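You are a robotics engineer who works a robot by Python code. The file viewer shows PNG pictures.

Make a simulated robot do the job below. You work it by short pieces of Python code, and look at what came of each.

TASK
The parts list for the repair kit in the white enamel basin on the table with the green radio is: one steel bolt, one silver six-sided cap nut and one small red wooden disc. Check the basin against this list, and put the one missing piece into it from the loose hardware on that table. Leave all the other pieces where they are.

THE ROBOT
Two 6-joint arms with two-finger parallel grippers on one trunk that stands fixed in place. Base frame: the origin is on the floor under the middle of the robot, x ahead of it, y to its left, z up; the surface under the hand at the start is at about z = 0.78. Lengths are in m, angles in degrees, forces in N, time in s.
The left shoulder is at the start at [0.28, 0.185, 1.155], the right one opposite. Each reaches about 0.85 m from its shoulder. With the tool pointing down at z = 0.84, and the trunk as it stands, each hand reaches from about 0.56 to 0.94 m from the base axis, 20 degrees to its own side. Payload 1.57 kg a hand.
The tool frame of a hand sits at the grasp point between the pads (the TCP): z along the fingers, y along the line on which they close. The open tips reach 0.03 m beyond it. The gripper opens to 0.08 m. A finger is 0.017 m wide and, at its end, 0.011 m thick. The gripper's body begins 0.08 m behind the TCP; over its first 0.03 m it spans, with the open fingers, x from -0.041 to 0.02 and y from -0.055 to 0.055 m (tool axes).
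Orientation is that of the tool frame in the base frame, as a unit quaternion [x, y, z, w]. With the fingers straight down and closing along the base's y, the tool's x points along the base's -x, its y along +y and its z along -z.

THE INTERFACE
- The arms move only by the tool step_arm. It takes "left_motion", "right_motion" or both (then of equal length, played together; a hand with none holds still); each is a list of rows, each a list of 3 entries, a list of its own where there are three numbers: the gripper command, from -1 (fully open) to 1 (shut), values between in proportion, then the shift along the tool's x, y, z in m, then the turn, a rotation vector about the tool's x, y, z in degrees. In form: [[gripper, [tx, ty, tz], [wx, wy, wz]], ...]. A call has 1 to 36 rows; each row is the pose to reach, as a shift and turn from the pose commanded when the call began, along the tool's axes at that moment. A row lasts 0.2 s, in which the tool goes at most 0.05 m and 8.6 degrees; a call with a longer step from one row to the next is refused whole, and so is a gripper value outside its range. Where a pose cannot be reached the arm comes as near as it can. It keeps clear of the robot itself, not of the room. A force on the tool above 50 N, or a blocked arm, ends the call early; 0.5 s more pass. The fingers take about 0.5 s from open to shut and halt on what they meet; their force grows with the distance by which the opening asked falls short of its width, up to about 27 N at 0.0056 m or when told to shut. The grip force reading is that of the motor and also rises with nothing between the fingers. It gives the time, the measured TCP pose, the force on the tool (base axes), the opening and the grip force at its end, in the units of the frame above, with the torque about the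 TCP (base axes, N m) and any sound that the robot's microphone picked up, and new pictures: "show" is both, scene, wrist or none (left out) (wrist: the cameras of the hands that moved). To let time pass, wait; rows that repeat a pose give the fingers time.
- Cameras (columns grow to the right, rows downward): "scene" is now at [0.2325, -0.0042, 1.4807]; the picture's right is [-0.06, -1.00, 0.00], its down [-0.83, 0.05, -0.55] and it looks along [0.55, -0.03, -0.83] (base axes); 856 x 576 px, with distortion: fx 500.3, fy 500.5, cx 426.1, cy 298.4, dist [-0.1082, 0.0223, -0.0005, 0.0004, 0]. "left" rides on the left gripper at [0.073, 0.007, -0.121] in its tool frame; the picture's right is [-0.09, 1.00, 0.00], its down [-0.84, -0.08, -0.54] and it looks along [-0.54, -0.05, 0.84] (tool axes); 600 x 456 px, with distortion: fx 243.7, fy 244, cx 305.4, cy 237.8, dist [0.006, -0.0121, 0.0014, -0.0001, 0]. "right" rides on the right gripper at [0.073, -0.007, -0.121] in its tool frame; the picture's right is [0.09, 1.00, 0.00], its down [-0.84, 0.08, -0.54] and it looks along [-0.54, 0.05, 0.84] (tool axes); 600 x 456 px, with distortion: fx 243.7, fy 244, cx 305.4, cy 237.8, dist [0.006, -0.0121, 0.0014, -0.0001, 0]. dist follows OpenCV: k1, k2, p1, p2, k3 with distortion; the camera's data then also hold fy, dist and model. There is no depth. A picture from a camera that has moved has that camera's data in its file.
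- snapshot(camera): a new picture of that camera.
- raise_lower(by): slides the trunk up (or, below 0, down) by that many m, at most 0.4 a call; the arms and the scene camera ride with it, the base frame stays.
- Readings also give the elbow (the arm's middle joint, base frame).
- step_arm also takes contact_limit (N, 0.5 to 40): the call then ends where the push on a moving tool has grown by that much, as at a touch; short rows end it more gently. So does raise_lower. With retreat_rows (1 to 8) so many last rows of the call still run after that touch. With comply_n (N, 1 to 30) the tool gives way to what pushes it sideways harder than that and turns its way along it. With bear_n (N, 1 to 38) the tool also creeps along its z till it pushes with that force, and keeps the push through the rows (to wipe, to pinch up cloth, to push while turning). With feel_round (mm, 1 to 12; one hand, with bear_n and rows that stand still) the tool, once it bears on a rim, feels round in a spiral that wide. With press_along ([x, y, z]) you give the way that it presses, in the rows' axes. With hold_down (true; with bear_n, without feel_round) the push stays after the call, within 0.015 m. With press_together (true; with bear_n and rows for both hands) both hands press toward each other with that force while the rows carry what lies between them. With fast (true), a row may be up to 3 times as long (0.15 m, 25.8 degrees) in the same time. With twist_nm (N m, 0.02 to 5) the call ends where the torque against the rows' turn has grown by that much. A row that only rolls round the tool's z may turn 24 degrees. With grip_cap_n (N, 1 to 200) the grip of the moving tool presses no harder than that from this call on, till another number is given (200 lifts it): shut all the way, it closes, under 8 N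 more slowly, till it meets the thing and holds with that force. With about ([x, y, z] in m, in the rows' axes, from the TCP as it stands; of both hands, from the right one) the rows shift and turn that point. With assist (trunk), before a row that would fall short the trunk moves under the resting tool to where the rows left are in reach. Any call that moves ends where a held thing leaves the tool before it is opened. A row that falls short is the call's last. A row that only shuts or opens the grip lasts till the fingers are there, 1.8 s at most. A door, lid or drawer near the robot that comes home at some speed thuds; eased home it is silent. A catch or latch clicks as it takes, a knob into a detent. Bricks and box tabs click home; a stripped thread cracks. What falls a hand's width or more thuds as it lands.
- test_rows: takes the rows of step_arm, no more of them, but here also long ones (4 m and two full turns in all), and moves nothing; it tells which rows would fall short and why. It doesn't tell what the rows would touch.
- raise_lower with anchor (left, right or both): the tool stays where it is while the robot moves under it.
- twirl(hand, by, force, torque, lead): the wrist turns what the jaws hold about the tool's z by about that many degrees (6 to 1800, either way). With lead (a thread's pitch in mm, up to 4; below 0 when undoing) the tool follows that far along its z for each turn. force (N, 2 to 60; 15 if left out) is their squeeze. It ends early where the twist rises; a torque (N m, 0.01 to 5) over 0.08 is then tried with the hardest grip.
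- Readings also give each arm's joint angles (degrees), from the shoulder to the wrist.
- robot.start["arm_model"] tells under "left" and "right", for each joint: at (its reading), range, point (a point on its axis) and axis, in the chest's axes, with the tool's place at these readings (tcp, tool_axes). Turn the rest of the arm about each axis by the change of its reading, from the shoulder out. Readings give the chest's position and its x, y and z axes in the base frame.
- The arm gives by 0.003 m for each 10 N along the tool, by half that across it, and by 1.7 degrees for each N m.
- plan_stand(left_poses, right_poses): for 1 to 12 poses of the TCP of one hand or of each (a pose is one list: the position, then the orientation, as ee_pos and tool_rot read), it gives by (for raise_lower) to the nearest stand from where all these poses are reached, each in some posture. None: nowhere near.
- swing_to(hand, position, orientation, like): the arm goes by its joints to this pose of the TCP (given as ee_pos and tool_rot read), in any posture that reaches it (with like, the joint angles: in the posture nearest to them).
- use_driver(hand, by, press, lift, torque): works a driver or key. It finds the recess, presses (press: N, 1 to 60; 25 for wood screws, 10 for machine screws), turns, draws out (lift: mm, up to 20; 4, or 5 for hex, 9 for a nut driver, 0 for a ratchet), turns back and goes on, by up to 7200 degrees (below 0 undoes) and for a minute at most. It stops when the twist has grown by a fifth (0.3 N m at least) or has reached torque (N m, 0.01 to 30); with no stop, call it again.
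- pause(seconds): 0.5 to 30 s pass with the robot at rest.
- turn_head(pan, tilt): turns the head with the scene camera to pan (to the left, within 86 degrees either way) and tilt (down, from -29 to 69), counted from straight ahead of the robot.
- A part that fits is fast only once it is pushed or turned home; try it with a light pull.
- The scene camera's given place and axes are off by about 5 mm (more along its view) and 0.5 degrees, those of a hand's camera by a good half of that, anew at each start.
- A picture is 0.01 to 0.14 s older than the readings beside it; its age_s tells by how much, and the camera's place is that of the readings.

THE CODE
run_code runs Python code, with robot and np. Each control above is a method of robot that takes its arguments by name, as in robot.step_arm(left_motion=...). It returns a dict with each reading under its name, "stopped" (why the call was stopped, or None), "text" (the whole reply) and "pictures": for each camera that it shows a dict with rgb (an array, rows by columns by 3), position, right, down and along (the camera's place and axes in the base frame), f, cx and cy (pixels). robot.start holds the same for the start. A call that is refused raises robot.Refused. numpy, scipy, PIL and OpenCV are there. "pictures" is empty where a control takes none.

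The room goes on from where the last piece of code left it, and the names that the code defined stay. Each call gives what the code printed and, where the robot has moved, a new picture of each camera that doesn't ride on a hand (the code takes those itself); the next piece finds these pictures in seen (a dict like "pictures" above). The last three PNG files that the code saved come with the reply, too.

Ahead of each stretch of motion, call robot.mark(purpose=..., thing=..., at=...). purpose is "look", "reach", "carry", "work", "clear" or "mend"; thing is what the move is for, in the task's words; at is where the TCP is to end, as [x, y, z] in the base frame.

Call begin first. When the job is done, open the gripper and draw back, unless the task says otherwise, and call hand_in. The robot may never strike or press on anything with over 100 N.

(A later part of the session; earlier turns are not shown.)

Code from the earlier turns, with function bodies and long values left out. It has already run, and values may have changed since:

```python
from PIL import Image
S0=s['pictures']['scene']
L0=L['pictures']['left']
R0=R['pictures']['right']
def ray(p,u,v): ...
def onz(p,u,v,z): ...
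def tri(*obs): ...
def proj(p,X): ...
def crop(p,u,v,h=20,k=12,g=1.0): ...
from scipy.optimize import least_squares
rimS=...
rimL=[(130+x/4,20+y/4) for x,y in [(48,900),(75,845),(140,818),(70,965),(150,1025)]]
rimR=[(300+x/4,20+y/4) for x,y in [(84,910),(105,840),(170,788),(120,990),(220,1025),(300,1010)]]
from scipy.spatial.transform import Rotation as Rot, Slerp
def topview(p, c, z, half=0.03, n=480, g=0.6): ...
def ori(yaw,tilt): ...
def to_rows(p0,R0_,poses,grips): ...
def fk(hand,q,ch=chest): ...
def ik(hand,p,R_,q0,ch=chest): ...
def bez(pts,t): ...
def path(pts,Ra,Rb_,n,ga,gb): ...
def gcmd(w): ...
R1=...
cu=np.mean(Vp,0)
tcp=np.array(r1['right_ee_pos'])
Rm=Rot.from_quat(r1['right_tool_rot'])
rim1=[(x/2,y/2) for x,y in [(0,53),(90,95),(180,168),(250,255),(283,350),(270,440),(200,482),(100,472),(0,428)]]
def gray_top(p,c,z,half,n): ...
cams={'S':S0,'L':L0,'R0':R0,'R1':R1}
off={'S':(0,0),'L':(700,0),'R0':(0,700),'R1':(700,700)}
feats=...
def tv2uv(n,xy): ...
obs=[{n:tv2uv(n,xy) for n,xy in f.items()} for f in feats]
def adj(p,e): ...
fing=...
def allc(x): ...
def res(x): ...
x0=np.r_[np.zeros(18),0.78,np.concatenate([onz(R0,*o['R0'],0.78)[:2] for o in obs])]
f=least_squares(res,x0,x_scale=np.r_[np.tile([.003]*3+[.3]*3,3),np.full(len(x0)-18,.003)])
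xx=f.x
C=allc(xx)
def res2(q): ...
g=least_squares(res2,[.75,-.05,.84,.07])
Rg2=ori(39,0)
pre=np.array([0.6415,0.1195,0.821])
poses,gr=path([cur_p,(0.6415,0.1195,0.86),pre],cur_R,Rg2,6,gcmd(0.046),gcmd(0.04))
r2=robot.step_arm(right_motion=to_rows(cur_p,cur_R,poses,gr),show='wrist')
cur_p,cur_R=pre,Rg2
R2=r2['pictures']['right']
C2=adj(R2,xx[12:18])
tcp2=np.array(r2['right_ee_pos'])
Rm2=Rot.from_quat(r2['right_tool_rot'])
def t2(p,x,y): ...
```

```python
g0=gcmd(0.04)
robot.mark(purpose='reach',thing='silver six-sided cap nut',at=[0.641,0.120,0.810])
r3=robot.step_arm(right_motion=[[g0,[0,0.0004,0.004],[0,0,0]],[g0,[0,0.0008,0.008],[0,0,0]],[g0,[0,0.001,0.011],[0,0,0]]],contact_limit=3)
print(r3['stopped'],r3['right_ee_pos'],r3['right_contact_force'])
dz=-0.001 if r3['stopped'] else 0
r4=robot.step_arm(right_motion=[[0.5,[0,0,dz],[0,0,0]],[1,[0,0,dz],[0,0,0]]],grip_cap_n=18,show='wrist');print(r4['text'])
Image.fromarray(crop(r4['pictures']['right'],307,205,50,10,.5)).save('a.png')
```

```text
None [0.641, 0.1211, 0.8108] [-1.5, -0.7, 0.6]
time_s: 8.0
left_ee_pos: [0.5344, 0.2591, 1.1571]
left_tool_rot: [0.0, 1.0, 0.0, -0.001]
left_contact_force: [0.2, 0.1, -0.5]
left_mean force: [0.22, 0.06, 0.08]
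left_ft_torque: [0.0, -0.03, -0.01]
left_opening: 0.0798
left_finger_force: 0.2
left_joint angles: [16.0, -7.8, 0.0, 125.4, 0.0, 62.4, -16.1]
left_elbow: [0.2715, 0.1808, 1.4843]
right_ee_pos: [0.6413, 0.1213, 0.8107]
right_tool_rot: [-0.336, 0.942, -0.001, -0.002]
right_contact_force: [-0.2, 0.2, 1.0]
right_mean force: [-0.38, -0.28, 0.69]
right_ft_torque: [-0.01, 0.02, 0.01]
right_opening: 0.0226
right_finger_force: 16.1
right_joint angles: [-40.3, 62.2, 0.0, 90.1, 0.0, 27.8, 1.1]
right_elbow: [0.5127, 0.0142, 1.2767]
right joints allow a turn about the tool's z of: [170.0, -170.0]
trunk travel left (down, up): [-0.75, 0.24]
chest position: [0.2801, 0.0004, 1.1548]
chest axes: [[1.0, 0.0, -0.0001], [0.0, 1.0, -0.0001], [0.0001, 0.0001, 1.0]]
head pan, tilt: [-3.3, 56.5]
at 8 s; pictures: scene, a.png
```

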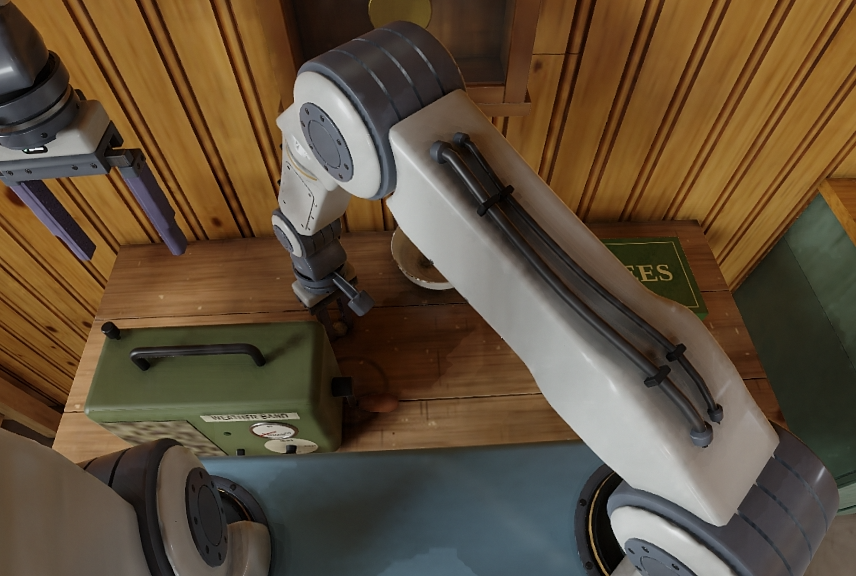

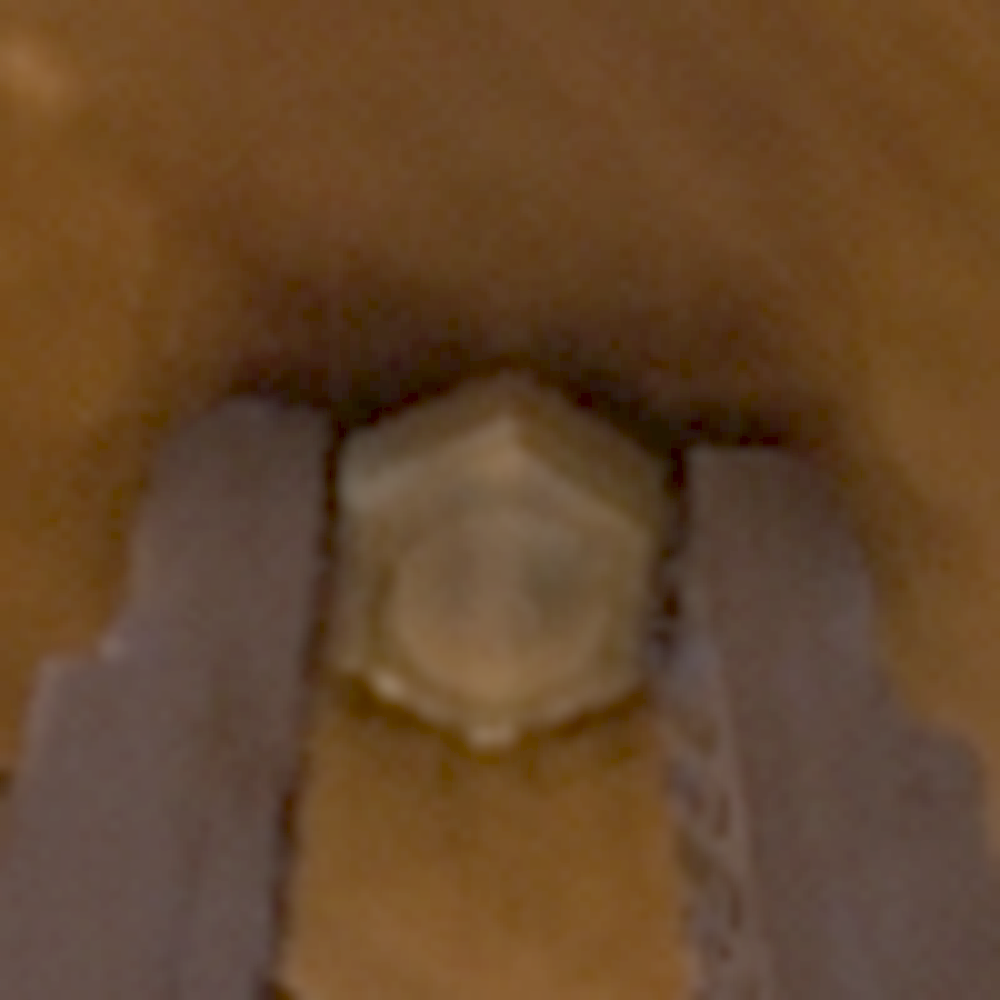

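```python
cur_p=cur_p+cur_R.apply([0,0.001,0.011+dz])
Ro=ori(2,12); over=np.array([0.724,-0.046,0.857])-0.03*Ro.as_matrix()[:,2]
poses,gr=path([cur_p,(0.641,0.119,0.905),(0.685,0.01,0.912),over],cur_R,Ro,13,1,1)
rows=to_rows(cur_p,cur_R,poses,gr)
Rp=ori(2,10); put=np.array([0.738,-0.046,0.787])-0.03*Rp.as_matrix()[:,2]
t=robot.test_rows(right_motion=rows+to_rows(cur_p,cur_R,[(put,Rp)],[1]))['text'];print(t)
q=np.array(r4['right_joint angles'])
for p,R_ in poses+[(put,Rp)]:
    q=ik('right',p,R_,q); tp=p+R_.apply([0,0,.03])
    print(tp.round(3),'r',np.hypot(tp[0]-.764,tp[1]+.049).round(3),'wrist',fk('right',q)[2][5].round(3),q.round(0))
if t.startswith('every row'):
    robot.mark(purpose='carry',thing='silver six-sided cap nut',at=put.tolist())
    r5=robot.step_arm(right_motion=rows,show='wrist');print(r5['text'])
    cur_p,cur_R=over,Ro
    R5=r5['pictures']['right'];C5=adj(R5,xx[12:18])
    Image.fromarray(R5['rgb']).resize((1200,912),Image.BICUBIC).save('a.png')
    Image.fromarray(topview(C5,(0.76,-0.05),0.783,0.06,840,.7)).save('b.png')
```

```text
every row is in reach
[0.641 0.12  0.783] r 0.209 wrist [0.64  0.12  1.038] [-40.  62.  -0.  91.  -0.  27.   2.]
[0.642 0.119 0.793] r 0.208 wrist [0.639 0.118 1.048] [-40.  60.   0.  92.  -1.  27.   4.]
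[0.643 0.116 0.809] r 0.205 wrist [0.637 0.114 1.064] [-40.  57.   0.  94.  -1.  27.   7.]
[0.647 0.108 0.828] r 0.195 wrist [0.636 0.104 1.083] [-39.  54.   0.  97.  -2.  27.  10.]
[0.655 0.092 0.846] r 0.178 wrist [0.638 0.087 1.1  ] [-37.  50.   0. 100.  -3.  26.  13.]
[0.665 0.07  0.859] r 0.155 wrist [0.641 0.065 1.113] [-35.  48.   0. 103.  -5.  24.  16.]
[0.676 0.045 0.867] r 0.129 wrist [0.647 0.04  1.12 ] [-31.  46.   0. 106.  -7.  22.  19.]
[0.688 0.02  0.869] r 0.103 wrist [0.652 0.015 1.122] [-28.  45.   0. 108.  -8.  20.  22.]
[ 0.7   -0.002  0.868] r 0.079 wrist [ 0.658 -0.007  1.12 ] [-25.  44.   0. 109. -10.  18.  25.]
[ 0.71  -0.021  0.865] r 0.061 wrist [ 0.663 -0.025  1.116] [-23.  45.   0. 109. -12.  16.  27.]
[ 0.717 -0.035  0.861] r 0.049 wrist [ 0.667 -0.038  1.111] [-21.  45.   0. 110. -14.  15.  30.]
[ 0.722 -0.043  0.858] r 0.042 wrist [ 0.67  -0.045  1.108] [-20.  46.   0. 110. -15.  14.  31.]
[ 0.724 -0.046  0.857] r 0.04 wrist [ 0.671 -0.048  1.106] [-19.  46.   0. 109. -15.  13.  32.]
[ 0.738 -0.046  0.787] r 0.026 wrist [ 0.694 -0.048  1.038] [-18.  58.   0. 101. -14.  12.  30.]
time_s: 11.1
left_ee_pos: [0.5344, 0.259, 1.1571]
left_tool_rot: [0.0, 1.0, 0.0, -0.001]
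left_contact_force: [0.0, -0.3, 0.2]
left_ft_torque: [0.0, 0.02, 0.03]
left_opening: 0.0798
left_finger_force: 0.1
left_joint angles: [16.0, -7.8, 0.0, 125.4, 0.0, 62.4, -16.1]
left_elbow: [0.2715, 0.1808, 1.4843]
right_ee_pos: [0.7193, -0.0446, 0.8861]
right_tool_rot: [-0.017, 0.995, 0.0, 0.103]
right_contact_force: [-0.2, 1.5, 0.9]
right_ft_torque: [0.02, 0.0, 0.02]
right_opening: 0.0226
right_finger_force: 15.7
right_joint angles: [-19.5, 46.3, 0.0, 109.0, -15.7, 13.9, 32.4]
right_elbow: [0.5275, -0.098, 1.3555]
right joints allow a turn about the tool's z of: [140.0, -200.0]
trunk travel left (down, up): [-0.75, 0.24]
chest position: [0.2801, 0.0003, 1.1548]
chest axes: [[1.0, 0.0, -0.0001], [0.0, 1.0, 0.0], [0.0001, 0.0, 1.0]]
head pan, tilt: [-3.3, 56.5]
at 11 s; pictures: scene, a.png, b.png
```

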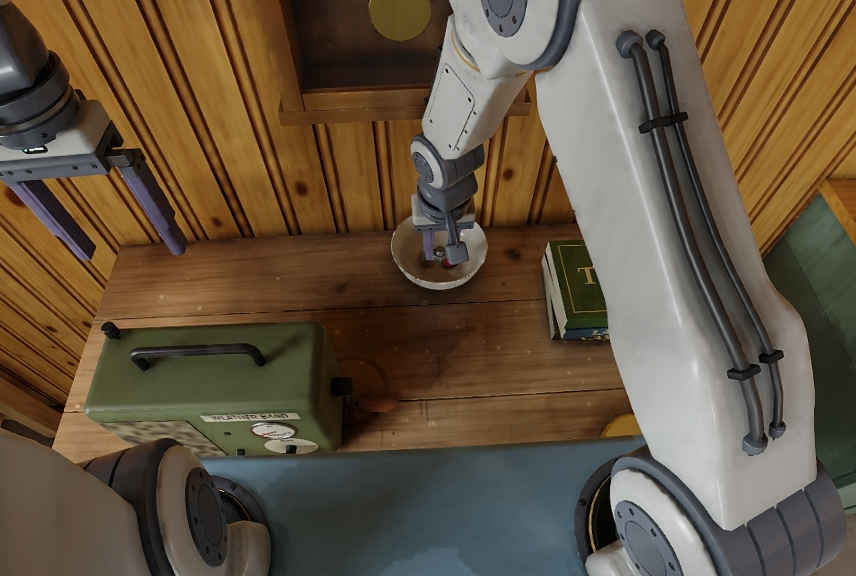

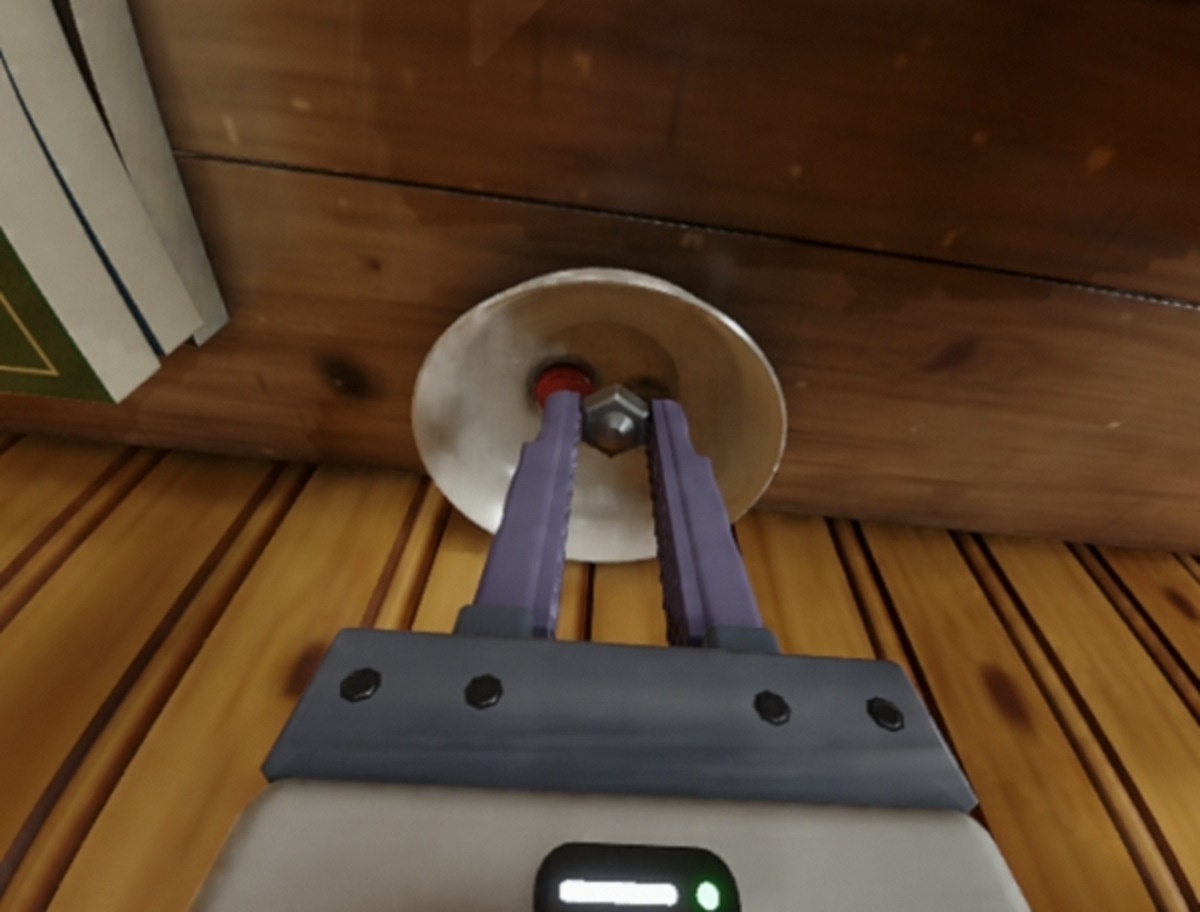

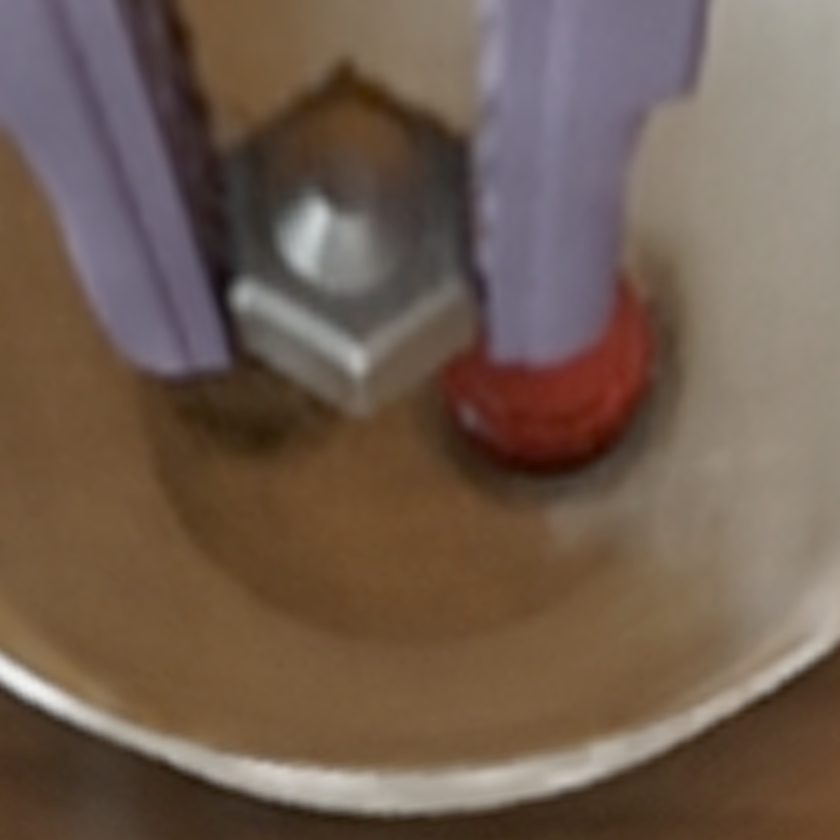

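```python
zp=Rp.as_matrix()[:,2]
low=np.array([0.739,-0.0465,0.796])-0.03*zp
put=np.array([0.7395,-0.0465,0.785])-0.03*zp
poses,gr=path([cur_p,(0.732,-0.0465,0.855),low],cur_R,Rp,6,1,1)
robot.mark(purpose='carry',thing='silver six-sided cap nut',at=put.tolist())
r6=robot.step_arm(right_motion=to_rows(cur_p,cur_R,poses,gr));print(r6['stopped'],r6['right_ee_pos'],r6['right_contact_force'],r6['right_opening'])
cur_p,cur_R=low,Rp
if not r6['stopped']:
    poses=[(low+(put-low)*k/4,Rp) for k in range(1,5)]
    r7=robot.step_arm(right_motion=to_rows(cur_p,cur_R,poses,[1]*4),contact_limit=2.5,show='wrist');print(r7['text'])
    R7=r7['pictures']['right']
    Image.fromarray(crop(R7,307,205,90,6,.7)).save('a.png')
```

```text
None [0.7357, -0.0462, 0.8244] [0.0, 0.4, 0.0] 0.0226
time_s: 14.5
left_ee_pos: [0.5344, 0.259, 1.157]
left_tool_rot: [0.0, 1.0, 0.0, -0.001]
left_contact_force: [-0.4, 0.1, 0.2]
left_ft_torque: [-0.02, -0.01, 0.01]
left_opening: 0.0798
left_finger_force: 0.1
left_joint angles: [16.0, -7.8, 0.0, 125.4, 0.0, 62.4, -16.1]
left_elbow: [0.2715, 0.1808, 1.4843]
right_ee_pos: [0.7351, -0.0464, 0.8184]
right_tool_rot: [-0.018, 0.996, 0.001, 0.085]
right_contact_force: [-0.4, 0.8, 0.5]
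right_ft_torque: [-0.01, -0.02, 0.03]
right_opening: 0.0225
right_finger_force: 15.1
right_joint angles: [-18.3, 58.2, 0.0, 100.0, -12.5, 12.6, 28.3]
right_elbow: [0.5619, -0.0902, 1.2986]
right joints allow a turn about the tool's z of: [140.0, -200.0]
trunk travel left (down, up): [-0.75, 0.24]
chest position: [0.2801, 0.0003, 1.1547]
chest axes: [[1.0, 0.0, -0.0001], [0.0, 1.0, 0.0], [0.0001, 0.0, 1.0]]
head pan, tilt: [-3.3, 56.5]
stopped in row 4 (right hand): the force on the tool changed by as much as was asked; the commanded pose now lies on the row's line, as far along as the tool got
at 14 s; pictures: scene, a.png
```

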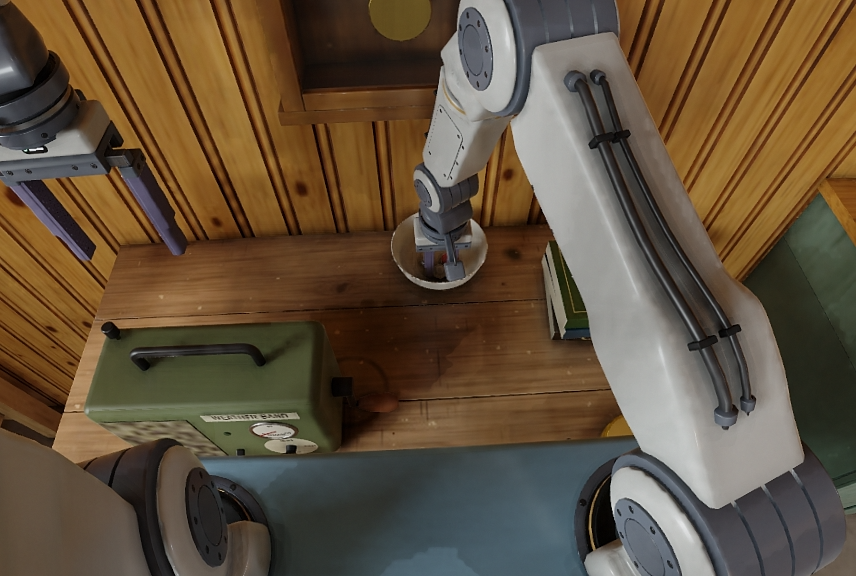

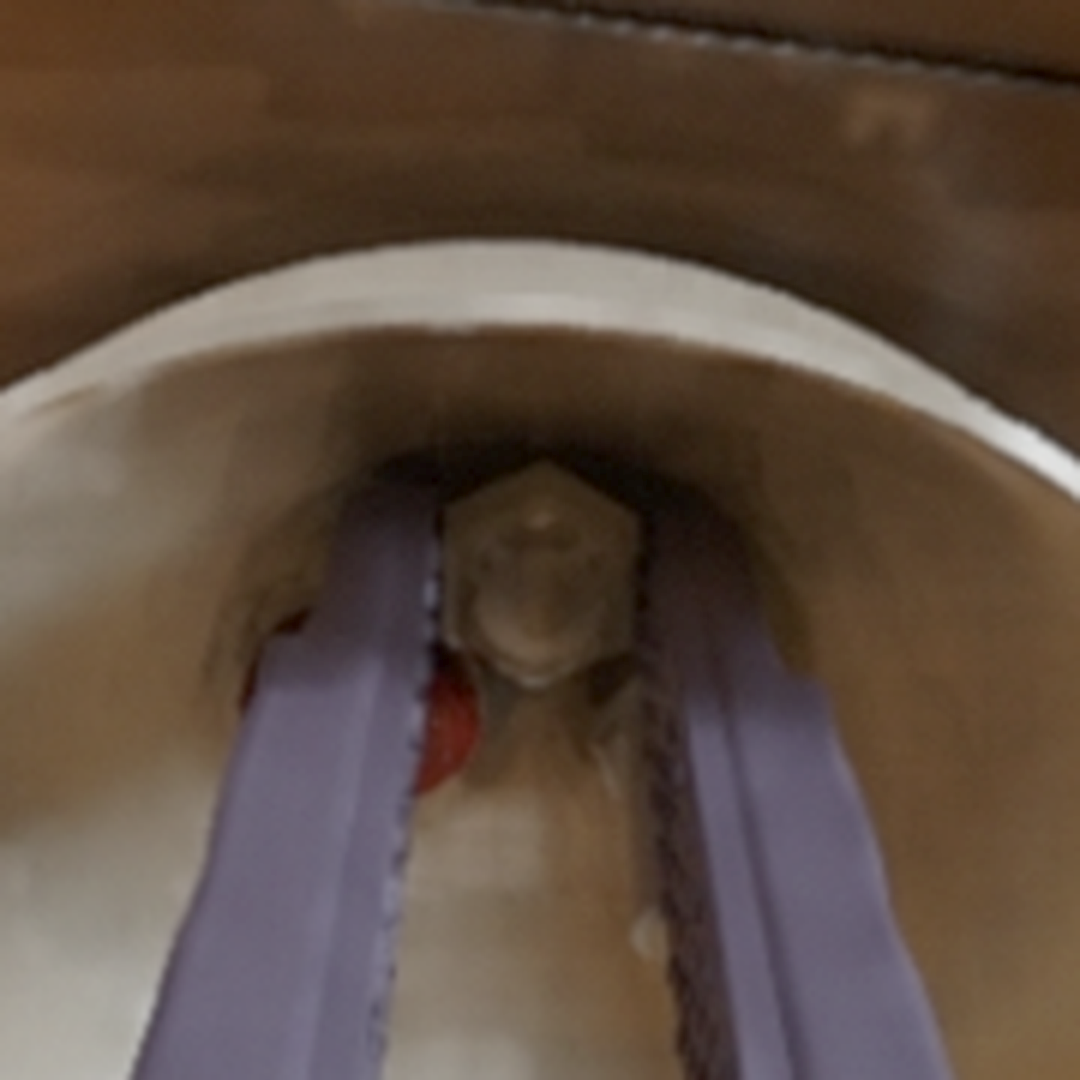

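```python
cur_p=np.array(r7['right_ee_pos']); cur_R=Rp
g1=gcmd(0.031)
end=np.array([0.62,-0.14,1.0]); Re=ori(0,4)
p1=cur_p+[0,0,0.002]
poses,gr=path([p1,(0.727,-0.046,0.93),(0.68,-0.07,0.97),end],Rp,Re,12,g1,g1)
gr=[g1 if p[2]<0.895 else None for p,_ in poses]
k=[i for i,g in enumerate(gr) if g is None]
for j,i in enumerate(k): gr[i]=max(-1,g1+(-1-g1)*(j+1)/(len(k)-1))
poses=[(cur_p+[0,0,0.001],Rp),(p1,Rp),(p1,Rp)]+poses; gr=[g1,g1,g1]+gr
rows=to_rows(cur_p,cur_R,poses,gr)
t=robot.test_rows(right_motion=rows)['text'];print(t)
q=np.array(r7['right_joint angles'])
for (p,R_),g in zip(poses,gr):
    q=ik('right',p,R_,q); print((p+R_.apply([0,0,.03])).round(3),round(g,2),'wrist',fk('right',q)[2][5].round(3))
if t.startswith('every row'):
    robot.mark(purpose='clear',thing='silver six-sided cap nut',at=end.tolist())
    r8=robot.step_arm(right_motion=rows,show='both');print(r8['text'])
    R8=r8['pictures']['right'];S8=r8['pictures']['scene']
    Image.fromarray(R8['rgb']).resize((1200,912),Image.BICUBIC).save('a.png')
    u,v=proj(R8,(0.762,-0.05,0.80)).astype(int)
    Image.fromarray(np.hstack([crop(S8,439,252,60,6,.7),crop(R8,u,v,60,6,.7)])).save('b.png')
```

```text
every row is in reach
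[ 0.74  -0.046  0.79 ] 0.22 wrist [ 0.696 -0.048  1.041]
[ 0.74  -0.046  0.791] 0.22 wrist [ 0.696 -0.048  1.042]
[ 0.74  -0.046  0.791] 0.22 wrist [ 0.696 -0.048  1.042]
[ 0.74  -0.046  0.795] 0.22 wrist [ 0.696 -0.048  1.046]
[ 0.738 -0.046  0.808] 0.22 wrist [ 0.696 -0.048  1.059]
[ 0.735 -0.047  0.828] 0.22 wrist [ 0.695 -0.049  1.079]
[ 0.729 -0.05   0.853] 0.22 wrist [ 0.691 -0.051  1.105]
[ 0.718 -0.055  0.881] 0.05 wrist [ 0.684 -0.056  1.134]
[ 0.702 -0.066  0.908] -0.13 wrist [ 0.671 -0.066  1.161]
[ 0.683 -0.08   0.93 ] -0.3 wrist [ 0.655 -0.081  1.184]
[ 0.663 -0.097  0.946] -0.48 wrist [ 0.639 -0.098  1.2  ]
[ 0.646 -0.114  0.957] -0.65 wrist [ 0.624 -0.114  1.211]
[ 0.633 -0.128  0.965] -0.83 wrist [ 0.613 -0.128  1.219]
[ 0.625 -0.137  0.969] -1 wrist [ 0.607 -0.137  1.223]
[ 0.622 -0.14   0.97 ] -1 wrist [ 0.604 -0.14   1.224]
time_s: 17.9
left_ee_pos: [0.5344, 0.259, 1.1571]
left_tool_rot: [0.0, 1.0, 0.0, -0.001]
left_contact_force: [0.0, -0.5, -0.3]
left_ft_torque: [0.04, 0.02, -0.06]
left_opening: 0.0798
left_finger_force: 0.1
left_joint angles: [16.0, -7.8, 0.0, 125.4, 0.0, 62.4, -16.1]
left_elbow: [0.2715, 0.1808, 1.4843]
right_ee_pos: [0.621, -0.1388, 1.0003]
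right_tool_rot: [0.002, 0.999, -0.001, 0.034]
right_contact_force: [-0.5, 0.6, -0.4]
right_ft_torque: [-0.01, 0.0, -0.03]
right_opening: 0.0796
right_finger_force: 0.1
right_joint angles: [-8.2, 19.5, 0.0, 128.4, -1.4, 28.2, 9.5]
right_elbow: [0.4231, -0.1649, 1.4523]
right joints allow a turn about the tool's z of: [160.0, -180.0]
trunk travel left (down, up): [-0.75, 0.24]
chest position: [0.2801, 0.0003, 1.1548]
chest axes: [[1.0, 0.0, -0.0001], [0.0, 1.0, 0.0], [0.0001, 0.0, 1.0]]
head pan, tilt: [-3.3, 56.5]
at 18 s; pictures: scene, a.png, b.png
```

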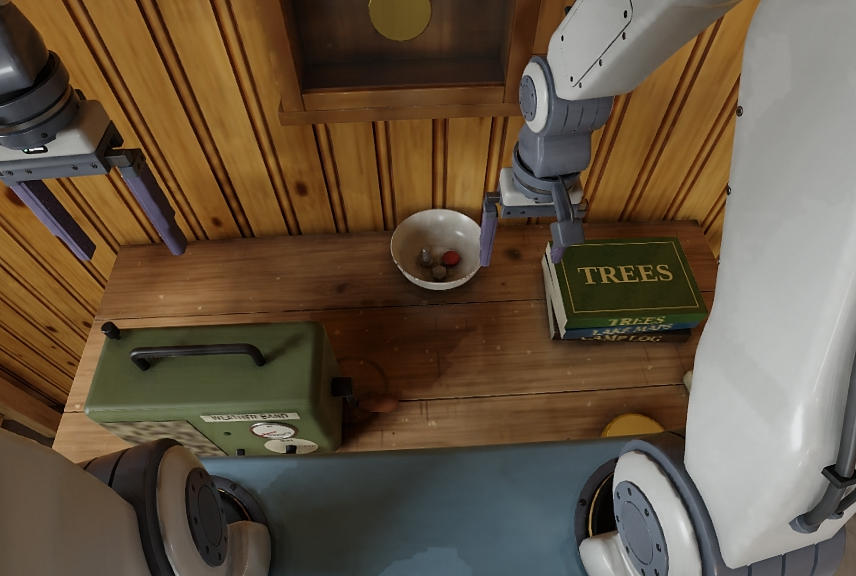

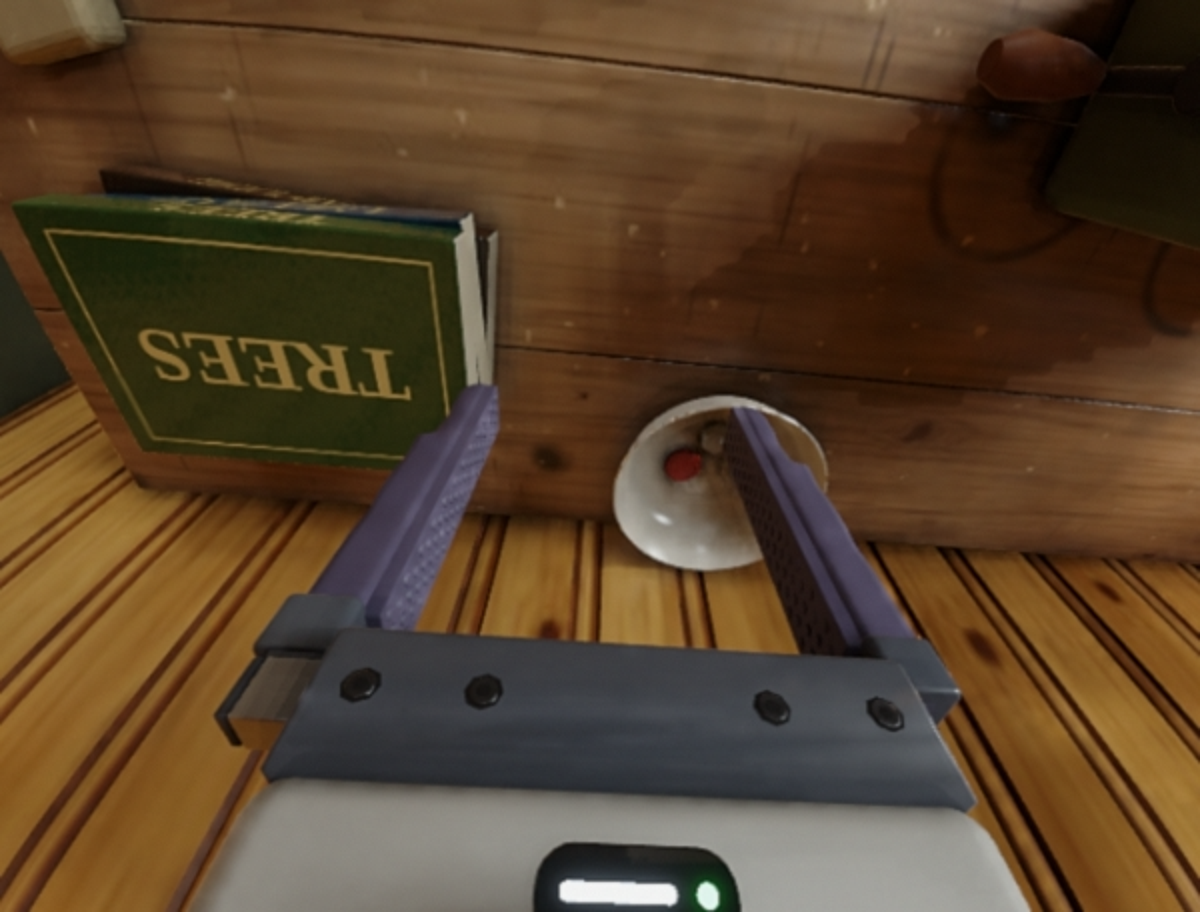

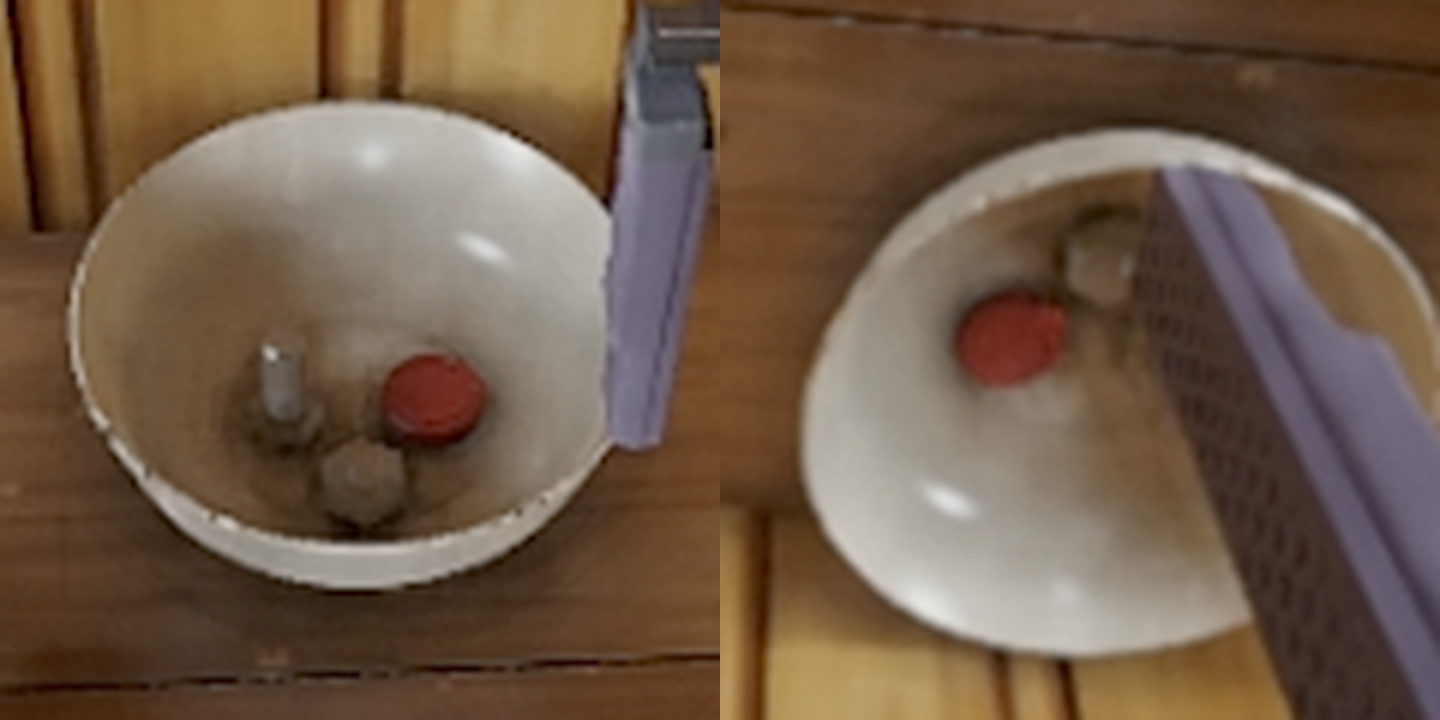

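```python
L9=robot.snapshot(camera='left')['pictures']['left']
Image.fromarray(np.hstack([L0['rgb'][:300,:450],L9['rgb'][:300,:450]])).resize((1800,600),Image.BICUBIC).save('a.png')
Image.fromarray(np.hstack([crop(S0,439,252,60,6,.7),crop(S8,439,252,60,6,.7)])).save('b.png')
def redc(p):
    a=p['rgb'][245:275,435:465].astype(float); m=(a[...,0]>2.6*a[...,1])&(a[...,0]>55)
    v,u=np.nonzero(m); return onz(p,435+u.mean(),245+v.mean(),0.79)
print(redc(S0),redc(S8),np.linalg.norm(redc(S0)-redc(S8)))
```

```text
[ 0.76953908 -0.07554354  0.79      ] [ 0.77327966 -0.07872265  0.79      ] 0.004909046458185591
at 18 s; pictures: a.png, b.png
```

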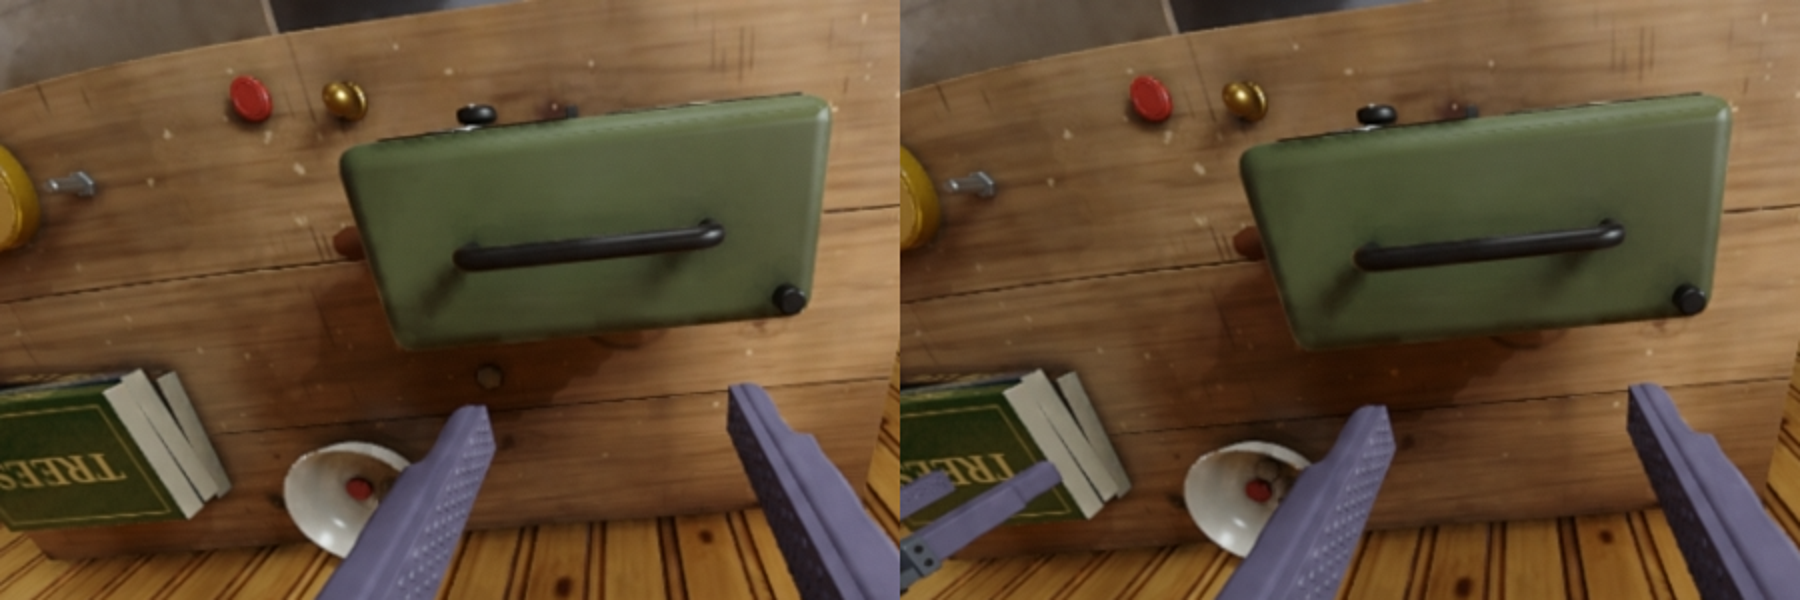

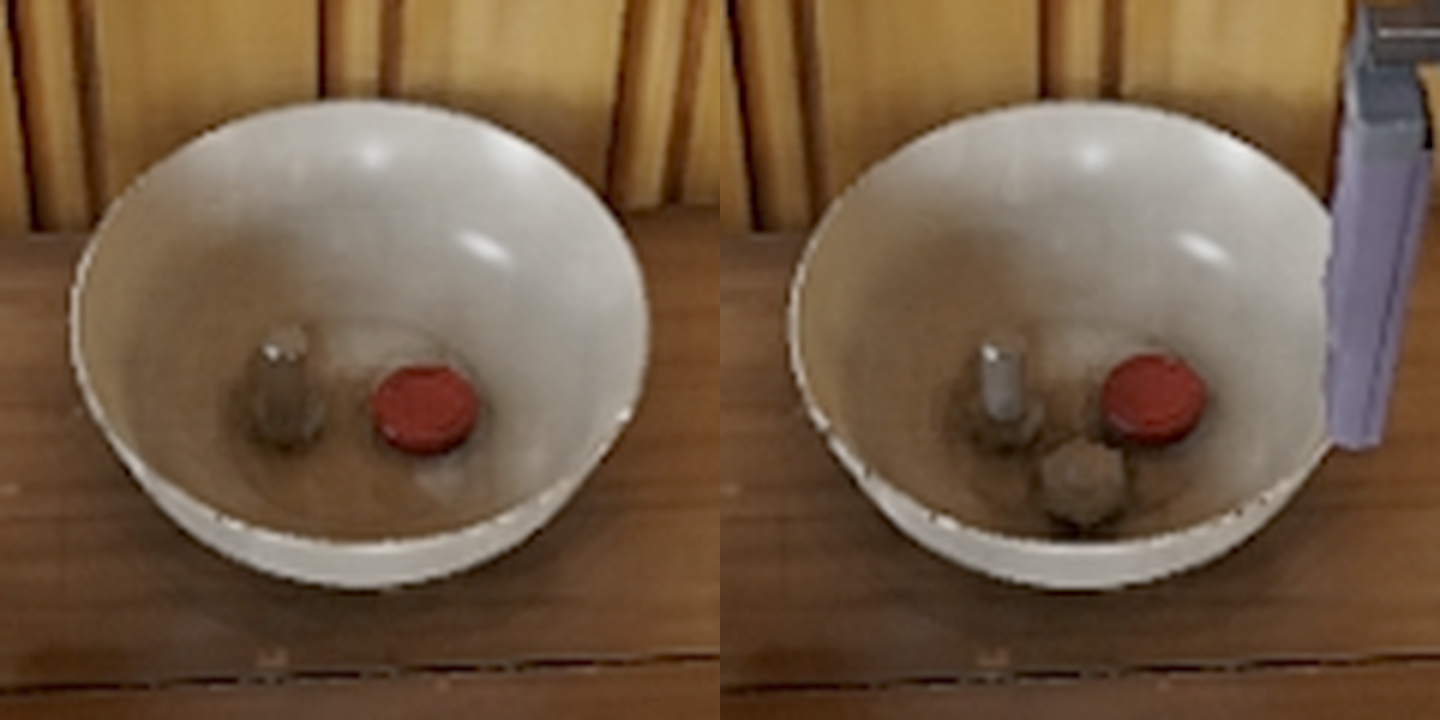

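Request:
hand_in()

```text
Handed in.
```

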